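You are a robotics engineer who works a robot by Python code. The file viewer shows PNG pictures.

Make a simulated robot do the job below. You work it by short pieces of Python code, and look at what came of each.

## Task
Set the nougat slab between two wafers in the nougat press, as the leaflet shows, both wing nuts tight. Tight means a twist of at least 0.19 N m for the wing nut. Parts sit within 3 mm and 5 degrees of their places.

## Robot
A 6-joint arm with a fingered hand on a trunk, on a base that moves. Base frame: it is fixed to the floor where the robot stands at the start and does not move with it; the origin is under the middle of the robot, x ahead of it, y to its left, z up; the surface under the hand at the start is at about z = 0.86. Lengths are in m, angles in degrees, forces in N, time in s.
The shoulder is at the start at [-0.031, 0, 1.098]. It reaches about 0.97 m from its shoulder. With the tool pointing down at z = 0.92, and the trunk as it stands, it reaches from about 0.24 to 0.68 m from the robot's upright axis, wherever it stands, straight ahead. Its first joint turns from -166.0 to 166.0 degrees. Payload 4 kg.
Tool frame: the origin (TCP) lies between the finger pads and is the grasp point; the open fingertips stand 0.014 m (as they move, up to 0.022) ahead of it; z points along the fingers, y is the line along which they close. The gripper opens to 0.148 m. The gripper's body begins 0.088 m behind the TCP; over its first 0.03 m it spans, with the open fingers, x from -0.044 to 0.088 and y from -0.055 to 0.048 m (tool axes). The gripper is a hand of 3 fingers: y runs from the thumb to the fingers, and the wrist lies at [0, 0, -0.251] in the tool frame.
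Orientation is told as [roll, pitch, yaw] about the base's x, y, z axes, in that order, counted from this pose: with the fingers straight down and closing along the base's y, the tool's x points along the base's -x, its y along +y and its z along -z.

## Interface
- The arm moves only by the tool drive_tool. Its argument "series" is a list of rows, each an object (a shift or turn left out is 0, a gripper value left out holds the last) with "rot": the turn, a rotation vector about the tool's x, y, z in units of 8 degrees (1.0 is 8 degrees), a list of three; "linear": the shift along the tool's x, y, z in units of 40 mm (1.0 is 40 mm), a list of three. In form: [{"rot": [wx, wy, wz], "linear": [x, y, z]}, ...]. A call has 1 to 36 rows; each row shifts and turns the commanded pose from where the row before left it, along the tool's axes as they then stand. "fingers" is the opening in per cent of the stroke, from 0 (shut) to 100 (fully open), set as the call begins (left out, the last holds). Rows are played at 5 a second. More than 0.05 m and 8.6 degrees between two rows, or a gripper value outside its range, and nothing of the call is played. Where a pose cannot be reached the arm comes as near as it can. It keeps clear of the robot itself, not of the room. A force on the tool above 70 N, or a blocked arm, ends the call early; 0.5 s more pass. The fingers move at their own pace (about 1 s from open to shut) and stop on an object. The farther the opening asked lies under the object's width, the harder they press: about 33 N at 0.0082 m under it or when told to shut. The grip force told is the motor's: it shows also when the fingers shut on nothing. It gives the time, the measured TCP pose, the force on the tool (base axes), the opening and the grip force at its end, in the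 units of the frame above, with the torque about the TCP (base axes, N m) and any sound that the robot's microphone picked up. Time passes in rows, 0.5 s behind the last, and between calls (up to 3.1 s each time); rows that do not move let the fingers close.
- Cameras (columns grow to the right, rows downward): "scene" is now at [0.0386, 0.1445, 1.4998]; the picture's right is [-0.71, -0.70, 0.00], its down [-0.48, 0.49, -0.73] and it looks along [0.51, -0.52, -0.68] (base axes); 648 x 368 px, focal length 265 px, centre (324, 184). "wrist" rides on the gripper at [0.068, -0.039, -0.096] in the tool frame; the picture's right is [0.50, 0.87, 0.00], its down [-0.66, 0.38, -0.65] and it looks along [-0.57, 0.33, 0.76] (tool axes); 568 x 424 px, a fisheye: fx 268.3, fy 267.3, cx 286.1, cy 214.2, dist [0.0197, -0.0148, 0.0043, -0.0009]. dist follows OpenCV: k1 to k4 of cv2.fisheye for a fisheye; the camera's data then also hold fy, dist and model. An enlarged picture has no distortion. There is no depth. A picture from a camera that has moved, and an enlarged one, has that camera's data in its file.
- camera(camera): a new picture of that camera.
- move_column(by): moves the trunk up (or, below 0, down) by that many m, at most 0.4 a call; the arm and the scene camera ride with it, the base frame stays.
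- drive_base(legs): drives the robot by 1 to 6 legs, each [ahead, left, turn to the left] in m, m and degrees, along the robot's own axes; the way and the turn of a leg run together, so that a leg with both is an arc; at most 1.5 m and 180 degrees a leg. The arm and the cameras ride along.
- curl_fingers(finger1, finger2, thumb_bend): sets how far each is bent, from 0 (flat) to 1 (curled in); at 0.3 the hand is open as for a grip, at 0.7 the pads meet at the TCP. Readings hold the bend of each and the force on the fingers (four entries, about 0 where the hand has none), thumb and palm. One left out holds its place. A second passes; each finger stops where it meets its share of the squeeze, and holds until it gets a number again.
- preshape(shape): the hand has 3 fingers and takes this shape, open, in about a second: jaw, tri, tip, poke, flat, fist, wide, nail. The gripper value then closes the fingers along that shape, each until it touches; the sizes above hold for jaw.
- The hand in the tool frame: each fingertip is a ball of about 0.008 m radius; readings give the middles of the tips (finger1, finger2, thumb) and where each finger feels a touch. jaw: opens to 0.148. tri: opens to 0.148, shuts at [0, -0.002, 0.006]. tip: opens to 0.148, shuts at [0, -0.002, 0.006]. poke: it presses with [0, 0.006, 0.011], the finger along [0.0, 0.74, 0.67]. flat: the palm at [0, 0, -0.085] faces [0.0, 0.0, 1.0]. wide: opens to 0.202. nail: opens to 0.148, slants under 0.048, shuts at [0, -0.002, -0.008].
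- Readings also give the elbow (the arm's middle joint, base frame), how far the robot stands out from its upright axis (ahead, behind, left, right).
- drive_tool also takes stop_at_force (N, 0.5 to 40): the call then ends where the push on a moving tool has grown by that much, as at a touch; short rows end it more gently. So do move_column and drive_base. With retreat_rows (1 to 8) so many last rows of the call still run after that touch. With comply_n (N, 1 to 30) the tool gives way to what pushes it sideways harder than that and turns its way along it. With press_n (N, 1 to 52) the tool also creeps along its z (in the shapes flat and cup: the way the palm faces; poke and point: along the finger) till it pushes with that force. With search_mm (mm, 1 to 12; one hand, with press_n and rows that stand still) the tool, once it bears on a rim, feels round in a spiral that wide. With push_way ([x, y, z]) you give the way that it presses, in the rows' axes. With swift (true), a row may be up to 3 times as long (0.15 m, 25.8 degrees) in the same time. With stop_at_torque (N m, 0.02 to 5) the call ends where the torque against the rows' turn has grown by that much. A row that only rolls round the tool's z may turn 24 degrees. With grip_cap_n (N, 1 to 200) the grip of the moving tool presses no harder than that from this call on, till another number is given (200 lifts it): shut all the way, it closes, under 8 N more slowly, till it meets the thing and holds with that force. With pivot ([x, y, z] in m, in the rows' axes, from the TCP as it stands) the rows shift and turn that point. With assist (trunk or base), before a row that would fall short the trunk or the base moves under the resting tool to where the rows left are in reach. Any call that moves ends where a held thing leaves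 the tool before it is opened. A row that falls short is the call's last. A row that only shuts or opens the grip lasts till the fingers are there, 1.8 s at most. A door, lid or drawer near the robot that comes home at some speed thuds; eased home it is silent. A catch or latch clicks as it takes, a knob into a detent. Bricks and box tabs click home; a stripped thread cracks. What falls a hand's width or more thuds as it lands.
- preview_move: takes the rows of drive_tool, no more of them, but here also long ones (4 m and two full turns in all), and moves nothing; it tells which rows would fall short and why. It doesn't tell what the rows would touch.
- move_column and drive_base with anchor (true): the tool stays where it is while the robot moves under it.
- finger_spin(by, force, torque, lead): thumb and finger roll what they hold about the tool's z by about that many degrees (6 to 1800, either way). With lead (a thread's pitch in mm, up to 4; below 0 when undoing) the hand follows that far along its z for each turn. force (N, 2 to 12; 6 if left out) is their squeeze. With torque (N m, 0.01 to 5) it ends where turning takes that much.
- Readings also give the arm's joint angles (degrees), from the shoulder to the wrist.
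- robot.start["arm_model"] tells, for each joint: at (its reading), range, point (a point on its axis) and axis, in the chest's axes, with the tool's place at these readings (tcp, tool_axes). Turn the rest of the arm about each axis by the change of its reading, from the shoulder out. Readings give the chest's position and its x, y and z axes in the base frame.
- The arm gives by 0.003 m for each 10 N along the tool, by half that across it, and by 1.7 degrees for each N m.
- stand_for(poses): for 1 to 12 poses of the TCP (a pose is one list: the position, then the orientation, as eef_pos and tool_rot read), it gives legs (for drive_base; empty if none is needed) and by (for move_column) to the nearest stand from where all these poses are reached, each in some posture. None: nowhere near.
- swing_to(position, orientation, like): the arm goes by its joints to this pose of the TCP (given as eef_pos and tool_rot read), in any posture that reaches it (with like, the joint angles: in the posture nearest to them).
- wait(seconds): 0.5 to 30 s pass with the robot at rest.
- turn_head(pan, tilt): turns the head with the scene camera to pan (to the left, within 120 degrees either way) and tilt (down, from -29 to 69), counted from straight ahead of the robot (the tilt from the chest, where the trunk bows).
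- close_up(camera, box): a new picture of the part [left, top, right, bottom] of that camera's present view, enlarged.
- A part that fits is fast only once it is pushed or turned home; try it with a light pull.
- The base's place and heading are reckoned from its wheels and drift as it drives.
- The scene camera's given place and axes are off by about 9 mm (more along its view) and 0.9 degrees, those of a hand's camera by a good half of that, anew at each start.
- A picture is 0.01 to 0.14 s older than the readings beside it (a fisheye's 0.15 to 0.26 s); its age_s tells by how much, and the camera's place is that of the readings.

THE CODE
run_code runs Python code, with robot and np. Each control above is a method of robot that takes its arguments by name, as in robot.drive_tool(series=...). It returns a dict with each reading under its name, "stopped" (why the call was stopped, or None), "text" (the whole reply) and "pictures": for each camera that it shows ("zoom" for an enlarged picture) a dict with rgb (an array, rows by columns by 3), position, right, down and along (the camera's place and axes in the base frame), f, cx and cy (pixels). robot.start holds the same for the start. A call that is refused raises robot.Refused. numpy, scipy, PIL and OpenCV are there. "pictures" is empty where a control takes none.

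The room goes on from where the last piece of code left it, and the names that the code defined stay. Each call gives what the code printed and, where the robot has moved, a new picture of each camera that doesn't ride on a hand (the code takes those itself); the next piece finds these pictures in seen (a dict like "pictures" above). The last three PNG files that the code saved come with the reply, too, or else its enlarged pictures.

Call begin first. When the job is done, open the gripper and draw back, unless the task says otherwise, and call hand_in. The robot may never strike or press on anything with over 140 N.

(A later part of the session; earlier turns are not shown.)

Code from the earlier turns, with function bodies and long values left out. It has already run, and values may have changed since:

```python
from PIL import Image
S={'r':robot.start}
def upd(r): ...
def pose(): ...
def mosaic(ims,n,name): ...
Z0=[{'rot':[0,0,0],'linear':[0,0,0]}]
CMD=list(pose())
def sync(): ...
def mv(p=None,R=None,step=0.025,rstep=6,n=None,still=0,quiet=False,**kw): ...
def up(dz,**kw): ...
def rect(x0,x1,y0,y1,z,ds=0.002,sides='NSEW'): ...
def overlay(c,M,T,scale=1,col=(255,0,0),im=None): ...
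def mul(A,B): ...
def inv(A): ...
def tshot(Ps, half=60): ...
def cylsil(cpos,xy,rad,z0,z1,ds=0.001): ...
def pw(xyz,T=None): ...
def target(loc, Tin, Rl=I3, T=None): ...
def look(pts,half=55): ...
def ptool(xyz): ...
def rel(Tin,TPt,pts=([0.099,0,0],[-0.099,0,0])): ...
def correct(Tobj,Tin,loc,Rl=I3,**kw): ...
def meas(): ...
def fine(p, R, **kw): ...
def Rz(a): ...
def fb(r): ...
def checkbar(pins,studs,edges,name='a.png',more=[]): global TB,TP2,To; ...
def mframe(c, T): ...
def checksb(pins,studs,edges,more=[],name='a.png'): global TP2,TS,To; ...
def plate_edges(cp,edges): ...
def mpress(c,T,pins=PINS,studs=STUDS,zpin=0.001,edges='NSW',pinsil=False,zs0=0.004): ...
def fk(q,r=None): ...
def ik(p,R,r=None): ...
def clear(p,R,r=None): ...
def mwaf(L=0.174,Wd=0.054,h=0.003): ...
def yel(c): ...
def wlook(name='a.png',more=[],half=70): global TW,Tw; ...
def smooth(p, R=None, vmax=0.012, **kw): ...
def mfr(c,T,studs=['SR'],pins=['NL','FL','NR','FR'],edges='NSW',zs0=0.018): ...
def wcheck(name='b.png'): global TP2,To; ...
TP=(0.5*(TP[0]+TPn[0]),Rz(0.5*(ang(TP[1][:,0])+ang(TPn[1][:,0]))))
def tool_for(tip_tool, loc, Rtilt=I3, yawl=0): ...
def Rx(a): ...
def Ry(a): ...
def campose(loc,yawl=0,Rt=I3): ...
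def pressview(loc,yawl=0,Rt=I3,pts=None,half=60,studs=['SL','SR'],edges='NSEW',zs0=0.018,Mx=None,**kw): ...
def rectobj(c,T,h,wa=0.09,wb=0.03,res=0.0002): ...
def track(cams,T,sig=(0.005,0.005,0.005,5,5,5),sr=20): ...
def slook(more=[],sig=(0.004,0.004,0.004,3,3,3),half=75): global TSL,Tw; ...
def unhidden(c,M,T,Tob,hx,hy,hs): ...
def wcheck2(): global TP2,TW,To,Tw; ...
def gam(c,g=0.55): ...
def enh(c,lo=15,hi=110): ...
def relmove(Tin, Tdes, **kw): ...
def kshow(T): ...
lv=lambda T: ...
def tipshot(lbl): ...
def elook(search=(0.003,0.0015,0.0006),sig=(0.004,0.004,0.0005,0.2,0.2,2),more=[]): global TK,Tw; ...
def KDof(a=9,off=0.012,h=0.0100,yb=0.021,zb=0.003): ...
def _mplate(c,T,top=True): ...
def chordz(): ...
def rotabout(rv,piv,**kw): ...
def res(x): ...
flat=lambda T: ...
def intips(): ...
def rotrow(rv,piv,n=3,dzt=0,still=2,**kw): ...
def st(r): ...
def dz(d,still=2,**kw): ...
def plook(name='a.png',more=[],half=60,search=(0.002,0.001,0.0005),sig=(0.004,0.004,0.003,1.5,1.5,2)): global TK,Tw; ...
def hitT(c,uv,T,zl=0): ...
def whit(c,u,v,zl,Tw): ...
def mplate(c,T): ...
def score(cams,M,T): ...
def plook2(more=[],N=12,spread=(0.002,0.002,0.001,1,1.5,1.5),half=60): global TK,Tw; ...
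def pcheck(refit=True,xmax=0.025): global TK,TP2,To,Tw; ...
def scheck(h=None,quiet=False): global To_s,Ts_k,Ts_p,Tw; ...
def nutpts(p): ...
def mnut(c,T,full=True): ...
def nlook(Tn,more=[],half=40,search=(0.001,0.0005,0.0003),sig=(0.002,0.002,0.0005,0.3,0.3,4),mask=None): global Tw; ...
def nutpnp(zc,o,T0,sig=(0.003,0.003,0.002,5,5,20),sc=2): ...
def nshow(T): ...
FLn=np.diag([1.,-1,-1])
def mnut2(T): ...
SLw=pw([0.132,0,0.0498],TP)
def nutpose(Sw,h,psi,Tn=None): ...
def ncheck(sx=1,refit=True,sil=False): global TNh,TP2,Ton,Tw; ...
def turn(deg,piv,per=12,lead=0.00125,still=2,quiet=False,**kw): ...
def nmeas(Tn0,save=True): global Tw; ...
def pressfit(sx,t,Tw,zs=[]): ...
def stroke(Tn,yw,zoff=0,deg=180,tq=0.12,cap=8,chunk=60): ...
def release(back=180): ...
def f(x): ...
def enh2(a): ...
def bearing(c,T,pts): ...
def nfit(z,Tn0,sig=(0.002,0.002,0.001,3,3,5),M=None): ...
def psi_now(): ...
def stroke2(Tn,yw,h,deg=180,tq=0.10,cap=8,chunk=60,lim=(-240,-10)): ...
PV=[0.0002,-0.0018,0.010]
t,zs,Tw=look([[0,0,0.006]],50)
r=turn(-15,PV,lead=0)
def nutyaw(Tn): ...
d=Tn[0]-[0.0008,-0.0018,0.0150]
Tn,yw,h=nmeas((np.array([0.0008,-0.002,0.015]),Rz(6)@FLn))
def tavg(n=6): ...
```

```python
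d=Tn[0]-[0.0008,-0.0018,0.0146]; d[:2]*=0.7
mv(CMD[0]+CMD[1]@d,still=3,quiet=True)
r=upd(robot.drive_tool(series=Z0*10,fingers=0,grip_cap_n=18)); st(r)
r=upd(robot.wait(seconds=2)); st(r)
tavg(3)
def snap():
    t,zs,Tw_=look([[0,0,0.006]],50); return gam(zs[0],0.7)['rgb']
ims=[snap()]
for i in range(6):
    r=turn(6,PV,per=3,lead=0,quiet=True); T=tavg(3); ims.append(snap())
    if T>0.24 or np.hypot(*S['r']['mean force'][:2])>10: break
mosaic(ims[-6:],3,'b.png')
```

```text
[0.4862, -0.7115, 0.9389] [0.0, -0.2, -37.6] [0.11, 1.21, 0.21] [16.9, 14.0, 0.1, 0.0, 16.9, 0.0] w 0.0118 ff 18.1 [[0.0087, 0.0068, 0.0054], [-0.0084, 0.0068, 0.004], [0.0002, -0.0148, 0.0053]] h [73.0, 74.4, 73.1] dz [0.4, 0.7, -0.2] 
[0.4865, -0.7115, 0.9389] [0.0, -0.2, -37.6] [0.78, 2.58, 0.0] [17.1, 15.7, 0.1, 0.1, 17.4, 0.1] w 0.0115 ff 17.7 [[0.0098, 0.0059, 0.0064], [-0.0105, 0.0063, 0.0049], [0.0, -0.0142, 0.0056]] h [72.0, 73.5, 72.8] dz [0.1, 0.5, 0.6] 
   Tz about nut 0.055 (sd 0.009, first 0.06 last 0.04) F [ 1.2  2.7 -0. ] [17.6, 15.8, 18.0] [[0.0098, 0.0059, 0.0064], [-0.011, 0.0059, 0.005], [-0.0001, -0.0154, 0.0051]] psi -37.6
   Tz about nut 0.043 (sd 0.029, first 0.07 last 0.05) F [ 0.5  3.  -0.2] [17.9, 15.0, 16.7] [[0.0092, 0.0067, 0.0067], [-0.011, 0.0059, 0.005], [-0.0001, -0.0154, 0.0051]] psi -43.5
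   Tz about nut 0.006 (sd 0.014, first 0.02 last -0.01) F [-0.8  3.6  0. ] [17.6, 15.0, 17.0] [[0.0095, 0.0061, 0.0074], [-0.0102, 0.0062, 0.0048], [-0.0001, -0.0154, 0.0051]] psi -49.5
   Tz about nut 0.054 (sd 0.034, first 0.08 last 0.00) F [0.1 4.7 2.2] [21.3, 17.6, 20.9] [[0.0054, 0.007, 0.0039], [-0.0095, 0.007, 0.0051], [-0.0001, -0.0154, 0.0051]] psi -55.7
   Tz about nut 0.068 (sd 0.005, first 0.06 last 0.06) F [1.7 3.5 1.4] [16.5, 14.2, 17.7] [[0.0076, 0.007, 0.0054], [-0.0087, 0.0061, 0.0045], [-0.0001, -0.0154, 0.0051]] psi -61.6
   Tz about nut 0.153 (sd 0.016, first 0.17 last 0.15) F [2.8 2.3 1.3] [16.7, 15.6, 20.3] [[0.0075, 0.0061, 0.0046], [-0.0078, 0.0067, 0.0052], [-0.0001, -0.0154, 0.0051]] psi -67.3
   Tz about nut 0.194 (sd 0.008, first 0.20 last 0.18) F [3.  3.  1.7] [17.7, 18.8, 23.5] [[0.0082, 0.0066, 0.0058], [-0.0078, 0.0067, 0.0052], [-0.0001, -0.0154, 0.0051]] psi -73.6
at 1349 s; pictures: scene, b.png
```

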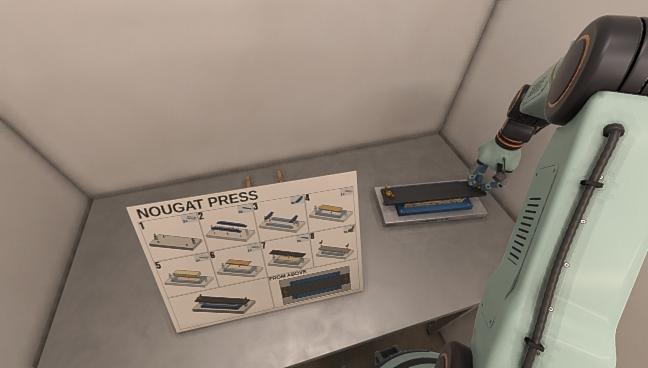

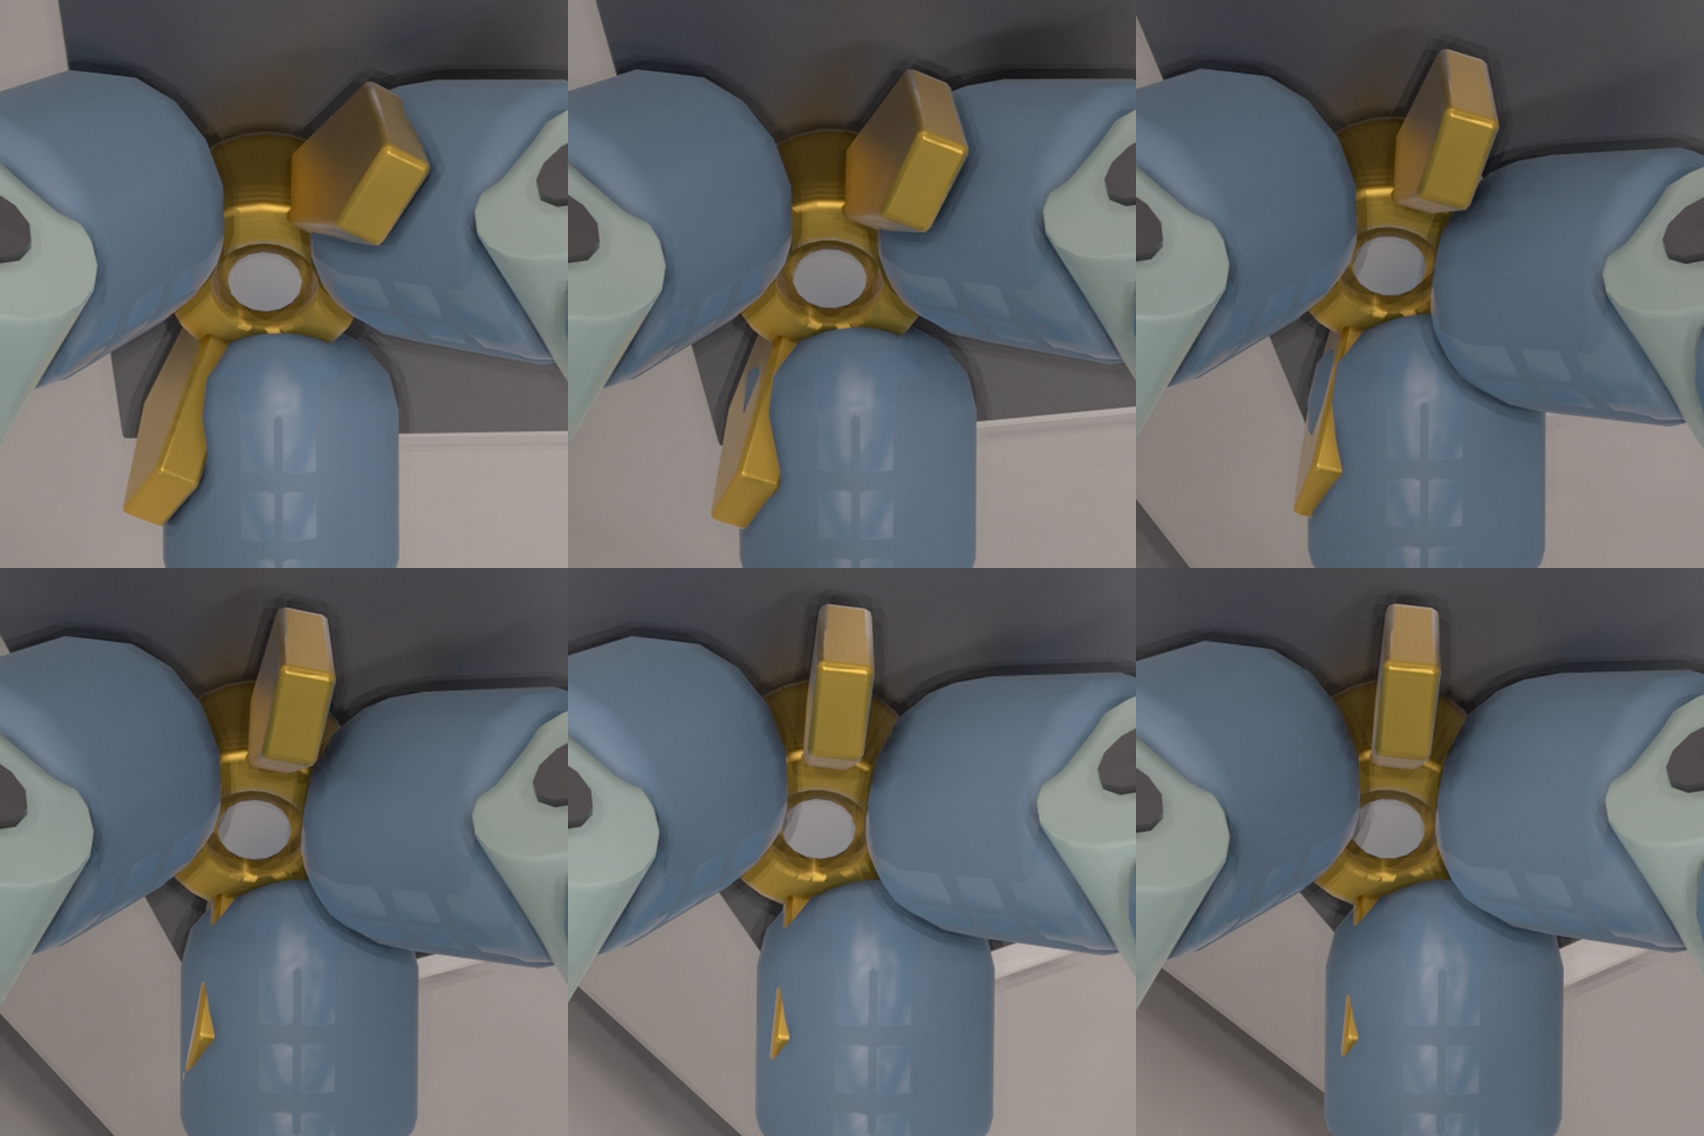

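```python
ims=[snap()]
for i in range(5):
    r=turn(4,PV,per=2,lead=0,quiet=True); T=tavg(4); ims.append(snap())
    ex=[l for l in r['text'].split('\n') if not any(l.startswith(k) for k in ['time_s','eef','tool_rot','ft_','mean','torque','width','finger','shape','bend','touch','joint','elbow','trunk','robot','stands','chest','head'])]
    if ex: print(ex)
    if T>0.275 or np.hypot(*S['r']['mean force'][:2])>11: break
mosaic(ims[-6:],3,'b.png')
```

```text
Tz about nut 0.150 (sd 0.022, first 0.11 last 0.17) F [2.4 3.1 0.6] [14.5, 15.8, 19.4] [[0.0066, 0.0062, 0.0048], [-0.0088, 0.0064, 0.0042], [-0.0001, -0.0154, 0.0051]] psi -77.6
   Tz about nut 0.187 (sd 0.027, first 0.18 last 0.21) F [2.4 2.4 1.5] [14.1, 16.6, 20.7] [[0.0078, 0.0056, 0.0058], [-0.0088, 0.0064, 0.0042], [-0.0001, -0.0154, 0.0051]] psi -81.5
   Tz about nut 0.200 (sd 0.015, first 0.18 last 0.19) F [2.4 2.6 1.5] [15.8, 19.3, 23.7] [[0.0078, 0.0056, 0.0058], [-0.0088, 0.0064, 0.0042], [-0.0001, -0.0154, 0.0051]] psi -85.5
   Tz about nut 0.168 (sd 0.018, first 0.15 last 0.18) F [ 2.2  2.7 -0.7] [13.1, 17.4, 18.6] [[0.0069, 0.0062, 0.006], [-0.0097, 0.0066, 0.0056], [-0.0001, -0.0154, 0.0051]] psi -89.5
   Tz about nut 0.233 (sd 0.005, first 0.23 last 0.22) F [3.8 3.8 1.6] [13.7, 16.6, 18.8] [[0.0073, 0.0065, 0.0061], [-0.0095, 0.0068, 0.0041], [-0.0001, -0.0154, 0.0051]] psi -93.3
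at 1364 s; pictures: scene, b.png
```

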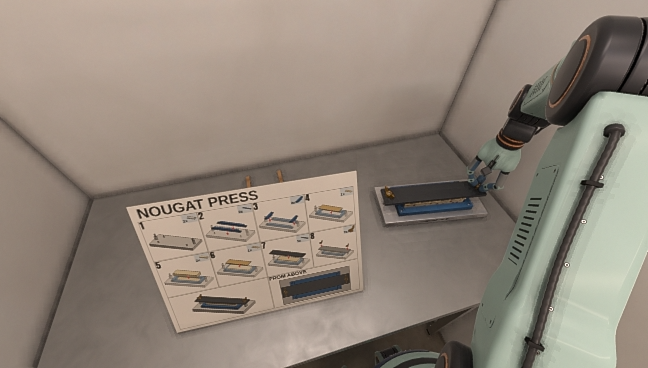

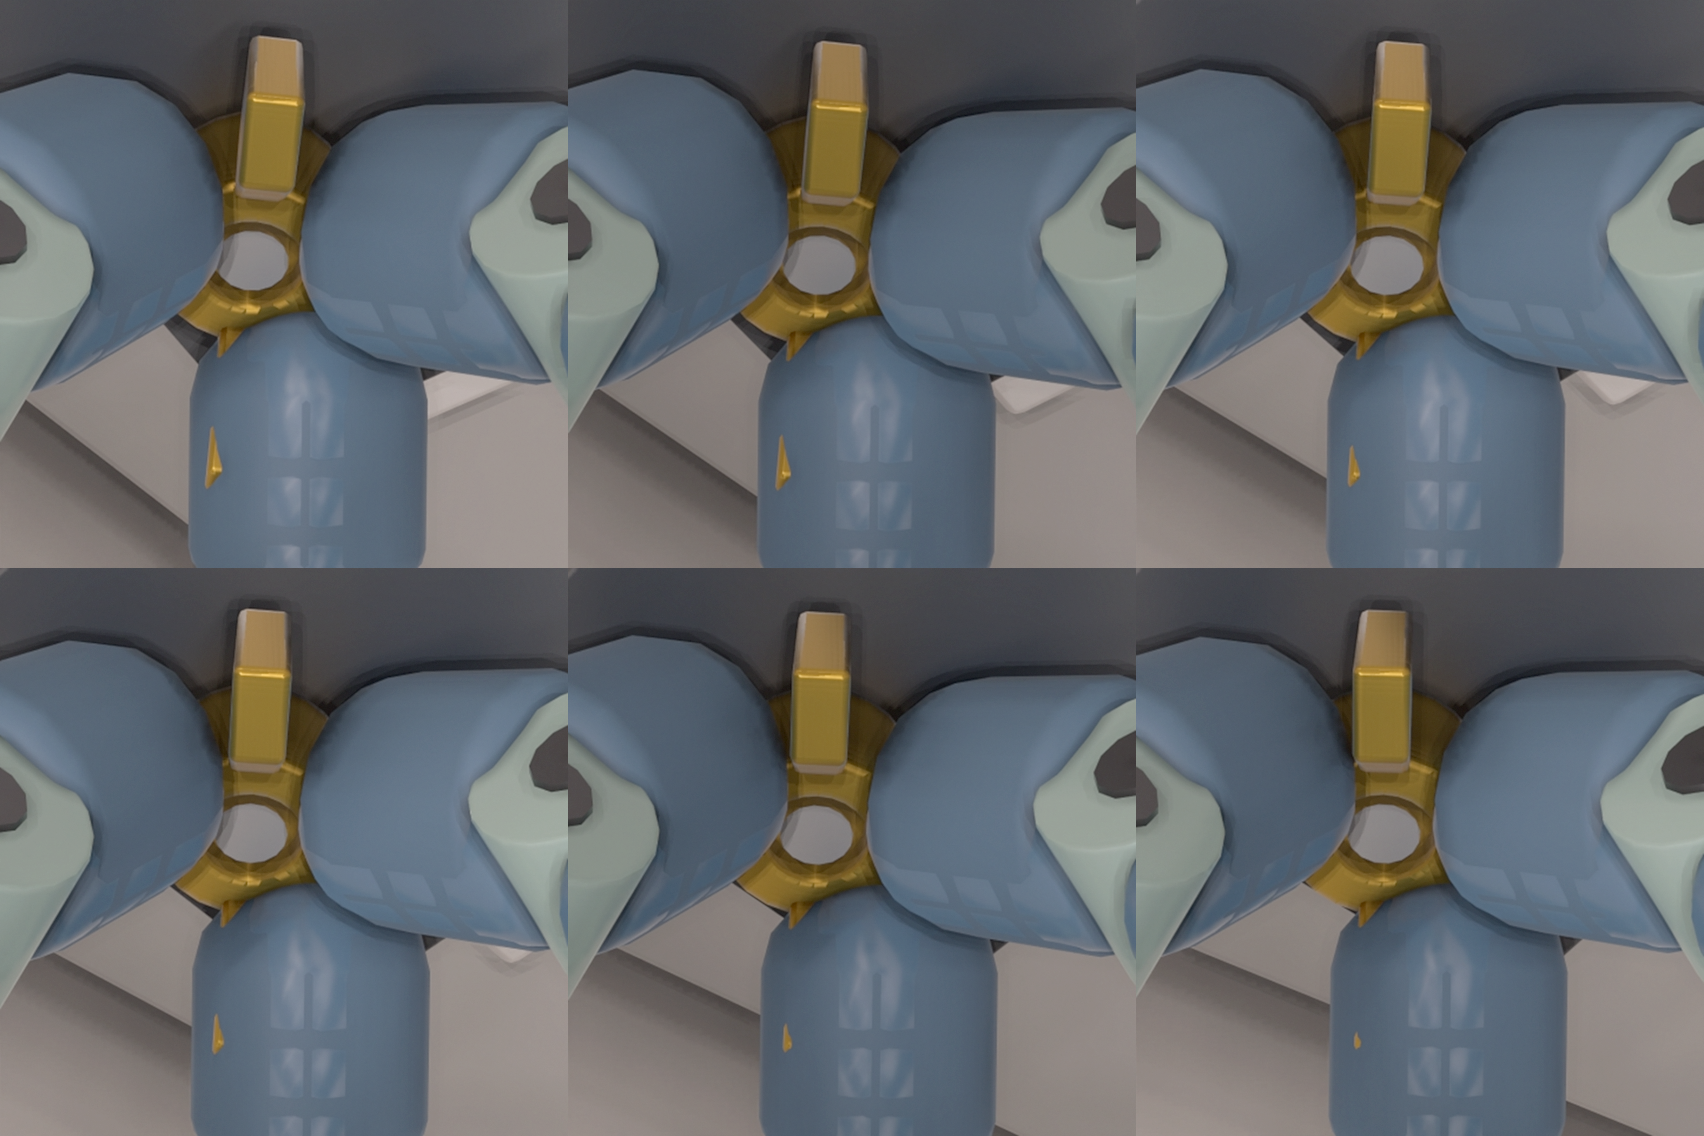

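```python
def extra_lines(r): return [l for l in r['text'].split('\n') if not any(l.startswith(k) for k in ['time_s','eef','tool_rot','ft_','mean','torque','width','finger','shape','bend','touch','joint','elbow','trunk','robot','stands','chest','head'])]
ims=[snap()]
for i in range(5):
    r=turn(5,PV,per=2,lead=0,quiet=True); print(r['torque'],extra_lines(r),end=''); T=tavg(4); ims.append(snap())
    if T>0.285 or np.hypot(*S['r']['mean force'][:2])>11: break
mosaic(ims[-6:],3,'b.png')
```

```text
[0.25, 0.13, 0.22] []   Tz about nut 0.255 (sd 0.016, first 0.23 last 0.24) F [3.2 2.2 1.1] [14.9, 20.4, 23.2] [[0.0074, 0.0049, 0.0063], [-0.0092, 0.0068, 0.0049], [-0.0001, -0.0154, 0.0051]] psi -98.0
[0.26, 0.08, 0.27] []   Tz about nut 0.223 (sd 0.026, first 0.19 last 0.26) F [2.8 2.4 1.5] [14.0, 20.6, 23.0] [[0.0067, 0.0062, 0.0056], [-0.0086, 0.0077, 0.0046], [-0.0001, -0.0154, 0.0051]] psi -103.5
[0.27, 0.06, 0.27] []   Tz about nut 0.260 (sd 0.050, first 0.33 last 0.21) F [2.7 1.9 1.6] [10.0, 15.1, 16.7] [[0.0077, 0.0061, 0.006], [-0.0086, 0.0077, 0.0046], [-0.0001, -0.0152, 0.0052]] psi -108.5
[0.27, 0.04, 0.29] []   Tz about nut 0.301 (sd 0.005, first 0.30 last 0.29) F [2.8 2.2 1.2] [14.6, 20.1, 24.0] [[0.007, 0.0064, 0.006], [-0.0094, 0.0087, 0.0048], [-0.0001, -0.0152, 0.0052]] psi -113.0
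at 1378 s; pictures: scene, b.png
```

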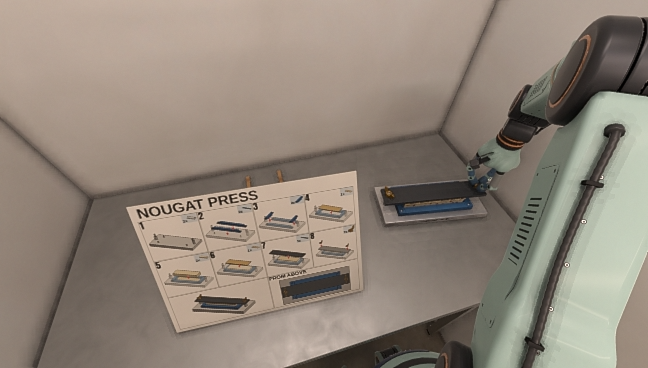

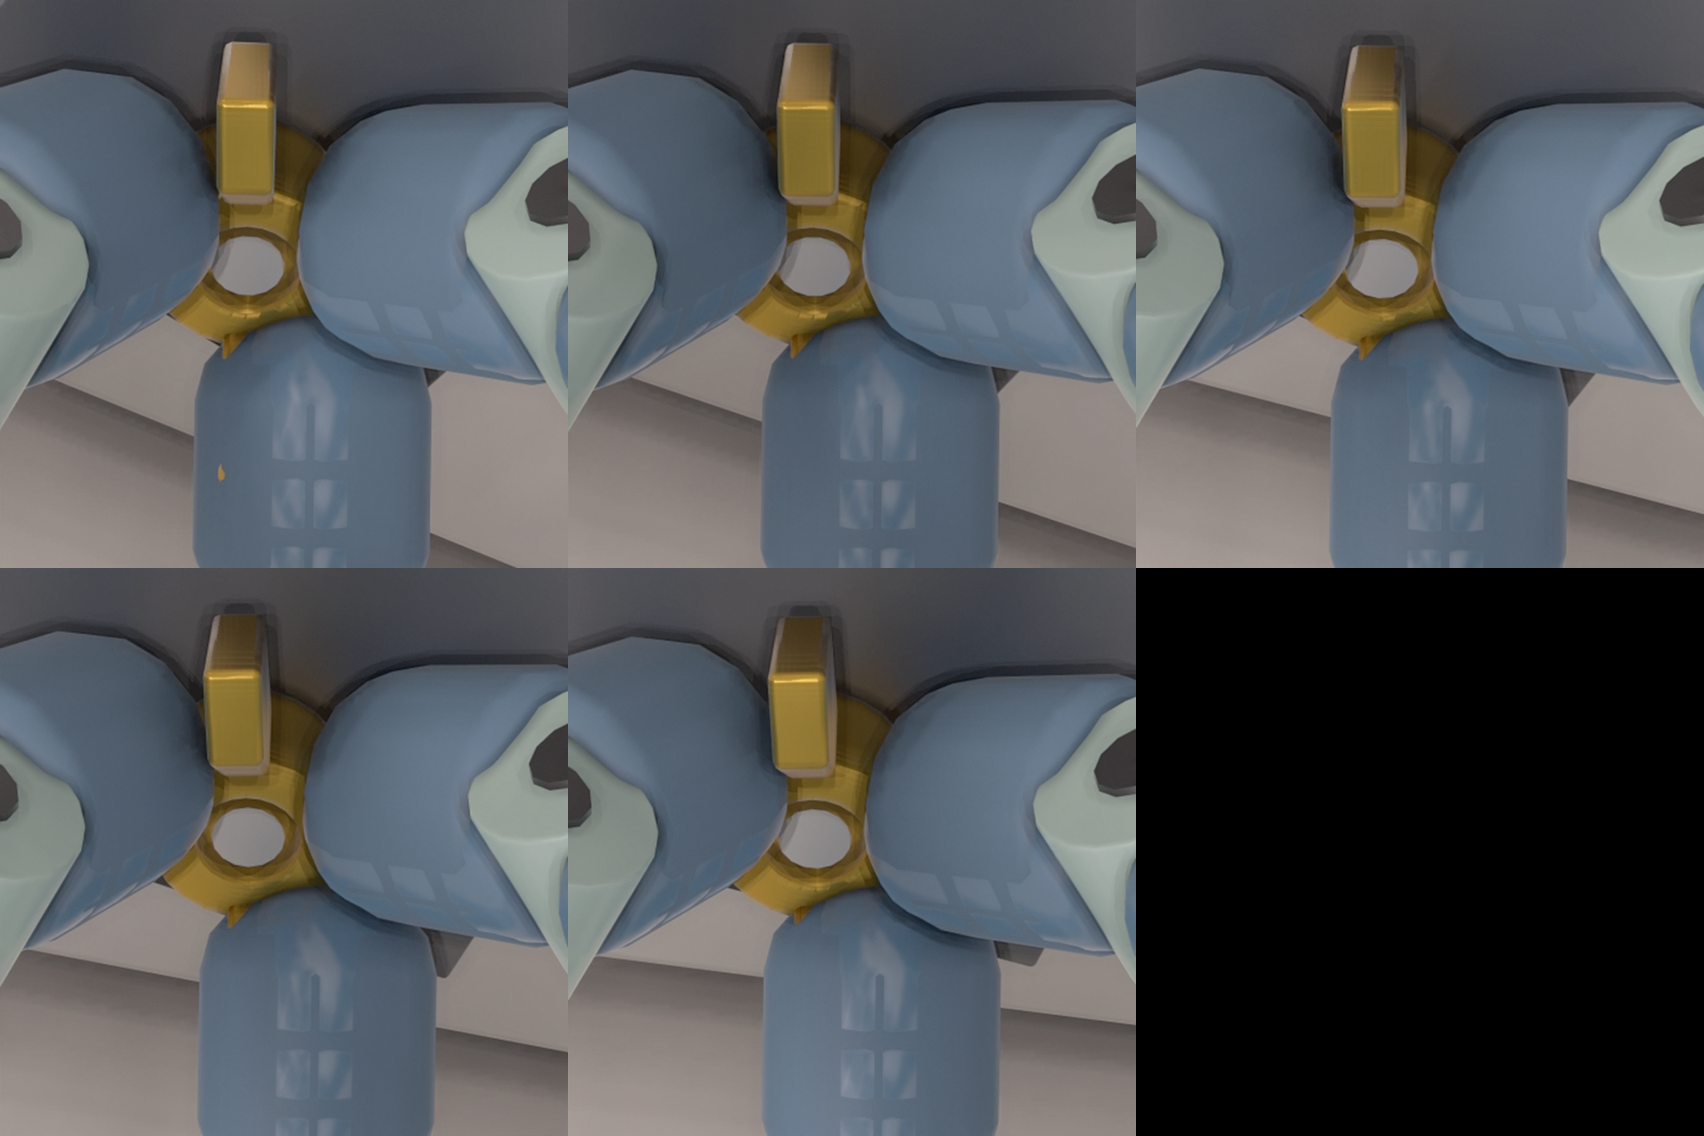

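```python
r=turn(-12,PV,per=4,lead=0)
release(0); st(S['r'])
mv(CMD[0],CMD[1]@Rz(-25),still=3,quiet=True)
Tn,yw,h=nmeas((np.array([0.0005,-0.002,0.015]),Rz(2)@FLn)); print('nut world yaw',nutyaw(Tn),'psi',psi_now()); YR=nutyaw(Tn)
imR=np.array(Image.open('b.png'))
sync(); up(0.05,quiet=True)
# left nut: wings at about 180+144.2+40=4 deg -> grip yaw
p=np.r_[SLw[:2],0.99]; mv(p,[0,0,-175+180-10],quiet=True) if False else None
mv(p,[0,0,-90],quiet=True)
mv(np.r_[SLw[:2],0.965],[0,0,0],still=3)
t,zs,Tw=look([ptool([0.132,0,0.05])],45)
Tn0=mul(inv(Tw),(pw([0.132,0,0.040],TP),Rz(184)))
if Tn0[1][0,0]<0: Tn0=(Tn0[0],Tn0[1]@Rz(180))
Tn=nfit(zs[0],Tn0,sig=(0.002,0.002,0.0003,0.3,0.3,5)); print('nut world yaw',nutyaw(Tn))
mosaic([imR,np.array(Image.open('b.png'))],2,'b.png')
```

```text
[0.4902, -0.712, 0.94] [0.4, 0.1, -101.6] F [3.17, 4.32, 1.45] T [0.21, 0.06, 0.08] [14.2, 22.5, 22.2] j6 -41.0  []
[0.4906, -0.7117, 0.9403] [0.2, 0.6, -101.5] [0.05, 0.2, 0.14] [0.0, 0.0, 0.0, 0.1, 0.0, 0.0] w 0.0576 ff 0.0 [[0.0303, 0.0181, 0.006], [-0.0323, 0.0192, 0.0051], [0.0003, -0.0358, 0.0063]] h [74.2, 74.4, 73.4] dz [None, None, None] 
   nut in tool [ 1.5 -2.5 15.7] yaw 5.1 score 32.5 stud top in nut mm 9.95
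nut world yaw 98.1 psi -76.8
t 1392.0 pos [0.5451, -0.4537, 0.9632] rot [-0.6, 0.4, 0.2] F [-0.2, 0.7, 0.7] T [0.02, -0.02, -0.01] w 0.0575 ff 0.0 stop None
   err [ 1.2  0.5 -1.8] [-0.6  0.4  0.2] {'mean force': [0.1, -0.33, 0.35]}
score 32.8 nut in tool mm [ 2.15  0.69 39.11] deg [ 0.3  -0.6  -4.34]
nut world yaw 4.6
at 1392 s; pictures: scene, b.png
```

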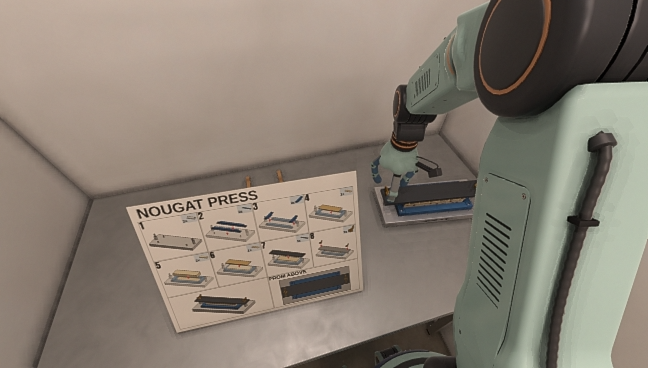

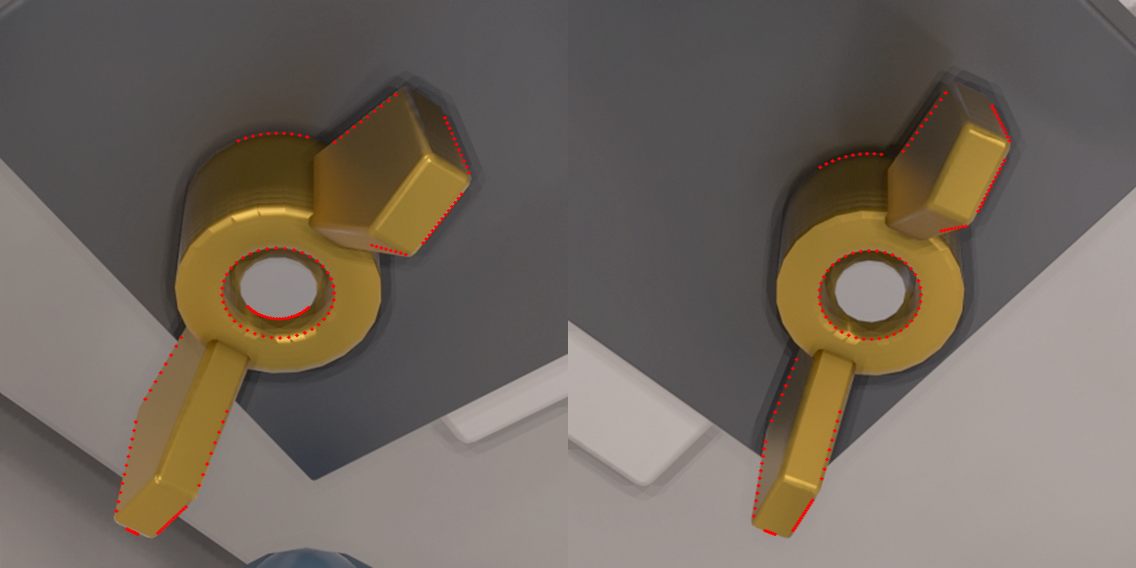

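```python
d=Tn[0]-[0.0008,-0.0018,0.0185]
mv(CMD[0]+CMD[1]@d,CMD[1]@Rz(-6),step=0.006,still=3,quiet=True); st(S['r'])
Tn,yw,h=nmeas((np.array([0.0008,-0.002,0.0185]),Rz(2)@FLn))
d=Tn[0]-[0.0008,-0.0018,0.0150]; d[:2]*=0.7
mv(CMD[0]+CMD[1]@d,still=3,quiet=True); st(S['r'])
Tn,yw,h=nmeas((np.array([0.0008,-0.002,0.015]),Rz(2)@FLn)); print('nut world yaw',nutyaw(Tn),'psi',psi_now())
r=upd(robot.drive_tool(series=Z0*10,fingers=0,grip_cap_n=18)); st(r)
r=upd(robot.wait(seconds=1)); st(r)
ims=[snap()]
for i in range(10):
    r=turn(8 if i<3 else 5,PV,per=2.5,lead=0,quiet=True); print(r['torque'],extra_lines(r),end=''); T=tavg(3); ims.append(snap())
    if T>0.285 or np.hypot(*S['r']['mean force'][:2])>11: break
mosaic(ims[-6:],3,'b.png')
```

```text
[0.5438, -0.4531, 0.9412] [-0.4, 0.6, 6.2] [0.11, -0.19, -0.07] [0.1, 0.1, 0.0, 0.0, 0.0, 0.1] w 0.0575 ff 0.2 [[0.0303, 0.0181, 0.006], [-0.0323, 0.0192, 0.0051], [0.0003, -0.0358, 0.0063]] h [74.9, 75.1, 74.7] dz [None, None, None] 
   nut in tool [ 1.8 -2.2 17.2] yaw 1.2 score 32.4 stud top in nut mm 9.95
[0.5436, -0.453, 0.9402] [-0.4, 0.6, 6.2] [0.38, 0.09, 0.07] [0.1, 0.0, 0.1, 0.0, 0.1, 0.0] w 0.0575 ff 0.1 [[0.0303, 0.0181, 0.006], [-0.0323, 0.0192, 0.0051], [0.0003, -0.0358, 0.0063]] h [73.9, 74.1, 73.7] dz [None, None, None] 
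   nut in tool [ 1.9 -2.2 15.3] yaw 1.2 score 32.4 stud top in nut mm 10.0
nut world yaw 5.0 psi 6.2
[0.5427, -0.4535, 0.9393] [-0.5, 0.6, 6.2] [-1.82, -1.17, 0.3] [14.0, 5.9, 0.0, 0.0, 14.0, 0.0] w 0.0179 ff 17.3 [[0.0093, 0.0057, 0.0051], [-0.0101, 0.0057, -0.0002], [-0.0002, -0.0146, 0.0043]] h [73.7, 78.8, 74.6] dz [1.7, 8.0, 2.2] 
[0.5427, -0.4533, 0.9393] [-0.5, 0.6, 6.2] [-4.47, -1.97, 0.76] [14.3, 6.1, 0.0, 0.0, 15.0, 0.0] w 0.018 ff 16.7 [[0.0093, 0.0057, 0.0051], [-0.0101, 0.0057, -0.0002], [-0.0002, -0.0146, 0.0043]] h [73.7, 78.8, 74.6] dz [0.3, 8.1, 2.9] 
[-0.04, 0.06, -0.01] []   Tz about nut -0.029 (sd 0.008, first -0.05 last -0.04) F [-6.2 -0.2  5.2] [15.2, 7.1, 19.8] [[0.006, 0.004, 0.0028], [-0.0084, 0.0077, 0.0008], [-0.0004, -0.0089, 0.003]] psi -2.0
[-0.01, 0.13, 0.06] []   Tz about nut 0.056 (sd 0.012, first 0.05 last 0.06) F [-4.7  2.2  5.3] [17.8, 7.2, 12.0] [[0.0062, 0.0032, 0.003], [-0.0078, 0.0076, 0.0], [-0.0004, -0.0089, 0.003]] psi -9.6
[-0.01, 0.11, 0.07] []   Tz about nut 0.060 (sd 0.008, first 0.04 last 0.05) F [-4.8  2.2  5.2] [18.4, 7.2, 12.3] [[0.0085, 0.0029, 0.0034], [-0.0076, 0.0078, 0.0], [-0.0004, -0.0089, 0.003]] psi -17.9
[-0.03, 0.07, 0.08] []   Tz about nut 0.122 (sd 0.021, first 0.12 last 0.14) F [-2.7  1.2  7.6] [18.9, 6.7, 15.0] [[0.0085, 0.0029, 0.0034], [-0.0067, 0.009, 0.0001], [-0.0004, -0.0089, 0.003]] psi -22.5
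[-0.08, 0.08, 0.12] []   Tz about nut 0.155 (sd 0.008, first 0.15 last 0.16) F [-2.6  0.7  7.7] [18.4, 8.0, 17.5] [[0.0085, 0.0029, 0.0034], [-0.006, 0.0089, 0.0005], [-0.0004, -0.0089, 0.003]] psi -27.4
[-0.06, 0.02, 0.09] []   Tz about nut 0.107 (sd 0.017, first 0.08 last 0.12) F [-5.5  1.4  7.9] [18.4, 7.3, 15.1] [[0.0079, 0.001, 0.0028], [-0.0017, 0.006, -0.0044], [0.0002, -0.0087, 0.0023]] psi -32.8
[0.0, -0.01, 0.12] []   Tz about nut 0.152 (sd 0.009, first 0.13 last 0.15) F [-4.8  1.4  5.7] [17.2, 8.3, 14.2] [[0.0088, 0.0013, 0.0027], [-0.0007, 0.0056, -0.003], [0.0002, -0.0087, 0.0023]] psi -37.5
[0.01, -0.03, 0.22] []   Tz about nut 0.218 (sd 0.005, first 0.21 last 0.22) F [-3.1  0.5  7.5] [19.2, 7.4, 18.2] [[0.0088, 0.0013, 0.0027], [-0.0007, 0.0056, -0.003], [0.0, -0.0087, 0.003]] psi -42.6
[0.01, -0.02, 0.19] []   Tz about nut 0.223 (sd 0.008, first 0.22 last 0.21) F [-2.8  0.   7.2] [19.0, 6.2, 19.8] [[0.0097, 0.0012, 0.0026], [-0.0004, 0.0034, -0.0037], [0.0, -0.0087, 0.003]] psi -47.3
[0.02, -0.02, 0.26] []   Tz about nut 0.240 (sd 0.008, first 0.25 last 0.23) F [-3.6 -2.2  7.7] [18.0, 5.9, 21.7] [[0.0117, -0.0004, 0.0043], [-0.0012, 0.0038, -0.0052], [0.0, -0.0087, 0.003]] psi -52.4
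at 1425 s; pictures: scene, b.png
```

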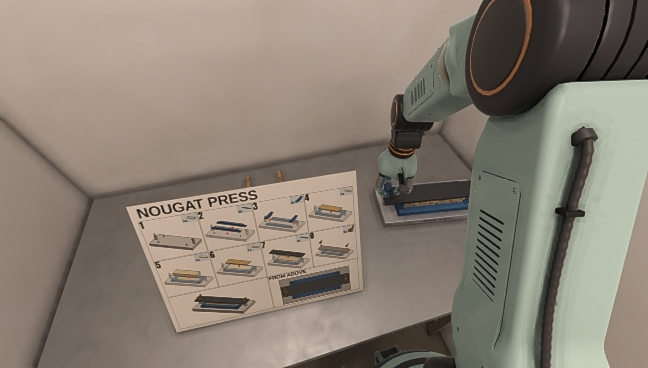

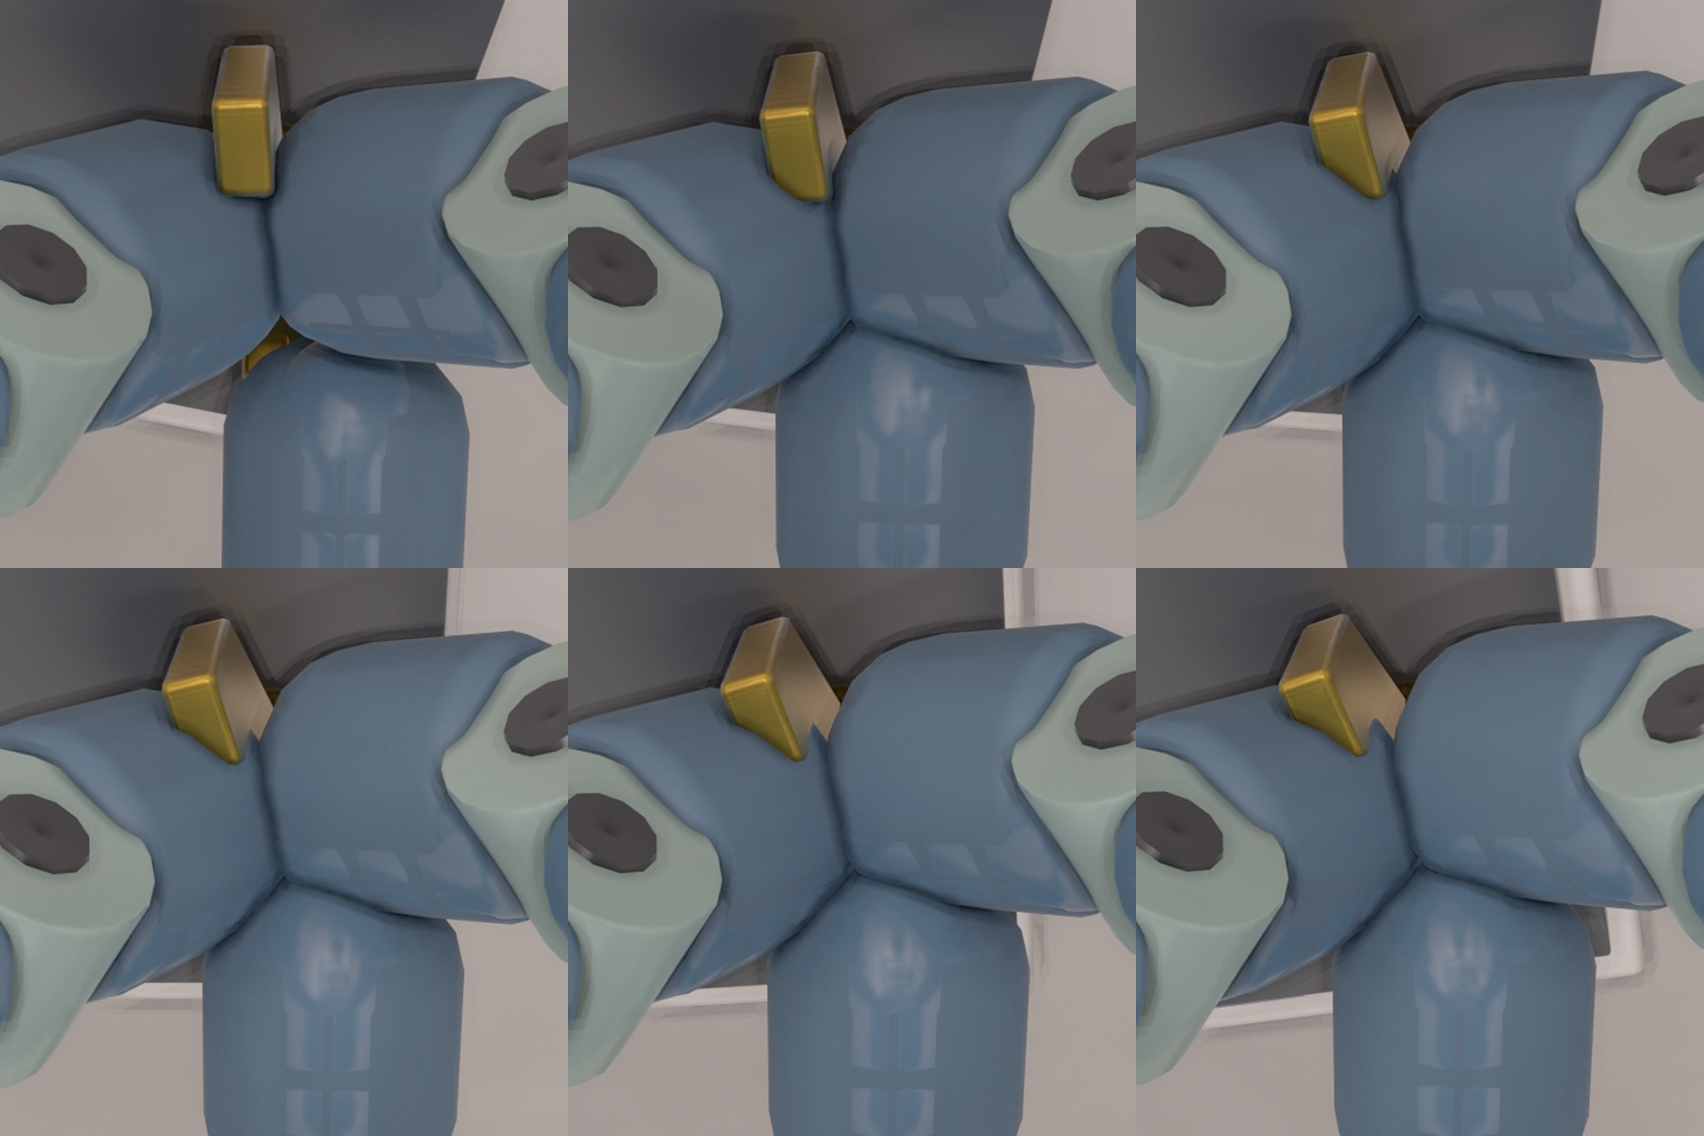

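```python
r=turn(-12,PV,per=4,lead=0)
release(0); st(S['r'])
mv(CMD[0],CMD[1]@Rz(-42),still=3,quiet=True)
Tn,yw,h=nmeas((np.array([0.001,-0.002,0.015]),Rz(2)@FLn)); print('nut world yaw',nutyaw(Tn),'psi',psi_now())
for k in range(2):
    d=Tn[0]-[0.0002,-0.0012,0.0142]; d[:2]*=0.8
    r=mv(CMD[0]+CMD[1]@d,CMD[1]@Rz(yw-5),still=3,quiet=True); st(r)
    Tn,yw,h=nmeas((np.array([0.0004,-0.0015,0.0144]),Rz(5)@FLn)); print('nut world yaw',nutyaw(Tn),'psi',psi_now())
    if np.abs(Tn[0]-[0.0002,-0.0012,0.0142]).max()<0.0006: break
```

```text
[0.5416, -0.4528, 0.9426] [-0.4, -0.2, -40.8] F [-4.65, -0.64, 7.23] T [0.07, -0.12, -0.05] [15.4, 19.1, 0.0] j6 -70.4  []
[0.5335, -0.452, 0.9506] [-0.3, -0.2, -40.7] [-16.79, 3.2, 13.24] [0.0, 28.6, 0.1, 0.0, 0.0, 0.0] w 0.0542 ff 0.0 [[0.031, 0.0177, 0.0067], [-0.0216, 0.0112, 0.001], [0.0003, -0.0365, 0.0059]] h [83.2, 89.1, 84.4] dz [None, 5.3, None] 
RESYNC
   nut in tool [ 1.4 -0.9 13.7] yaw 20.1 score 8.8 stud top in nut mm 3.55
nut world yaw 160.4 psi 0.5
[0.5367, -0.4562, 0.9501] [0.3, -0.5, -13.9] [-17.87, -10.43, 26.48] [0.0, 31.4, 0.0, 0.0, 0.0, 0.0] w 0.0541 ff 0.0 [[0.031, 0.0177, 0.0067], [-0.02, 0.0144, -0.0002], [0.0003, -0.0365, 0.0059]] h [82.7, 90.0, 83.5] dz [None, 7.1, None] 
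   nut in tool [ 1.4 -1.6 14.5] yaw -7.1 score 10.5 stud top in nut mm 5.4
nut world yaw 173.2 psi -13.9
[0.5371, -0.4563, 0.95] [0.1, -0.7, -2.3] [-16.24, -10.88, 27.93] [0.1, 32.8, 0.1, 0.0, 0.0, 0.1] w 0.0545 ff 0.1 [[0.031, 0.0177, 0.0067], [-0.0224, 0.012, -0.0005], [0.0003, -0.0365, 0.0059]] h [82.5, 90.3, 83.5] dz [None, 8.0, None] 
   nut in tool [ 0.6 -0.3 14.1] yaw 7.0 score 11.6 stud top in nut mm 3.7
nut world yaw 170.7 psi -2.3
at 1436 s; pictures: scene, b.png
```

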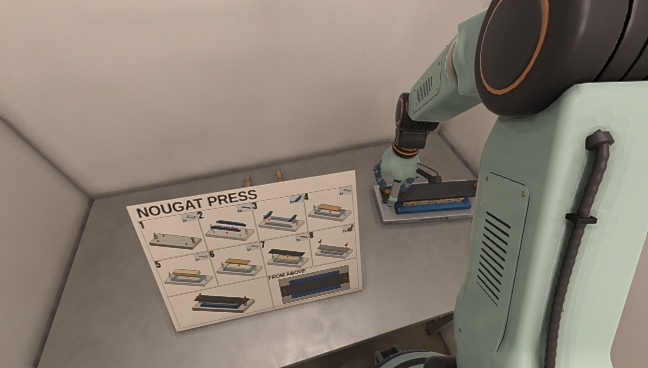

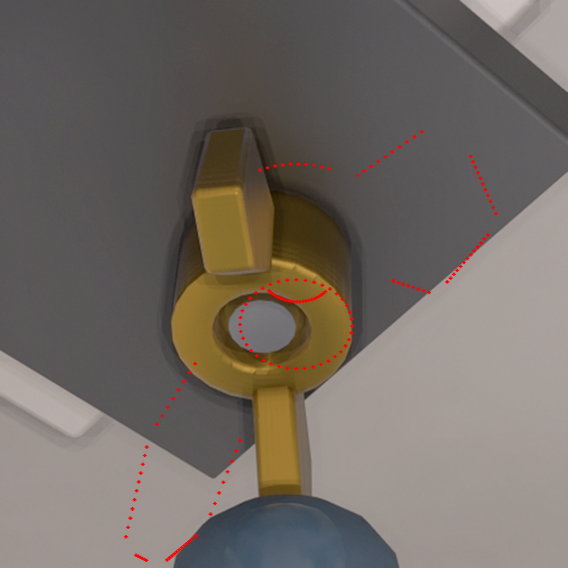

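```python
sync()
for d in (0.004,0.004,0.004,0.004,0.012):
    r=dz(d,still=2)
Tn0=mul(inv(pose()),(pw([0.132,0,0.040],TP),Rz(35)))
if Tn0[1][0,0]<0: Tn0=(Tn0[0],Tn0[1]@Rz(180))
t,zs,Tw=look([ptool([0.132,0,0.05])],45)
Image.fromarray(gam(t,0.8)['rgb']).resize((1136,848)).save('a.png')
M,TPt=pressfit(1,t,Tw)
Image.fromarray(overlay(gam(t,0.8),np.vstack([M,rect(-0.147,0.147,-0.0267,0.0267,0.040,0.002)]),TPt,2)).save('a.png')
Image.fromarray(gam(zs[0],0.7)['rgb']).save('b.png')
```

```text
[0.5378, -0.4576, 0.9514] [0.0, -0.4, -2.3] [-17.09, -13.17, 21.43] [0.0, 26.9, 0.1, 0.0, 0.0, 0.0] w 0.055 ff 0.2 [[0.031, 0.0177, 0.0067], [-0.0229, 0.0125, 0.0], [0.0003, -0.0365, 0.0059]] h [84.0, 91.1, 85.0] dz [None, 7.2, None] 
[0.5428, -0.453, 0.9481] [-0.2, 0.2, -2.1] [-0.2, -0.37, 1.33] [0.1, 0.1, 0.0, 0.0, 0.0, 0.0] w 0.0564 ff 0.1 [[0.031, 0.0177, 0.0067], [-0.0329, 0.0188, 0.0065], [0.0003, -0.0365, 0.0059]] h [80.9, 80.9, 81.8] dz [None, None, None] 
[0.5415, -0.4543, 0.9516] [-0.2, 0.2, -2.1] [0.33, 0.16, 0.01] [0.0, 0.1, 0.0, 0.0, 0.1, 0.1] w 0.0555 ff 0.0 [[0.031, 0.0177, 0.0067], [-0.0313, 0.0169, 0.0059], [0.0003, -0.0365, 0.0059]] h [84.4, 85.0, 85.3] dz [None, None, None] 
[0.5416, -0.4515, 0.9555] [-0.2, 0.2, -2.1] [-0.18, -0.11, -0.09] [0.0, 0.1, 0.1, 0.1, 0.0, 0.0] w 0.0555 ff 0.1 [[0.031, 0.0177, 0.0067], [-0.0313, 0.0169, 0.0059], [0.0003, -0.0365, 0.0059]] h [88.3, 88.9, 89.2] dz [None, None, None] 
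[0.5422, -0.4529, 0.9673] [-0.2, 0.2, -2.1] [-0.15, -0.24, 0.38] [0.0, 0.1, 0.0, 0.0, 0.0, 0.1] w 0.0555 ff 0.0 [[0.031, 0.0177, 0.0067], [-0.0313, 0.0169, 0.0059], [0.0003, -0.0365, 0.0059]] h [100.1, 100.7, 101.0] dz [None, None, None]
at 1439 s; pictures: scene, a.png, b.png
```

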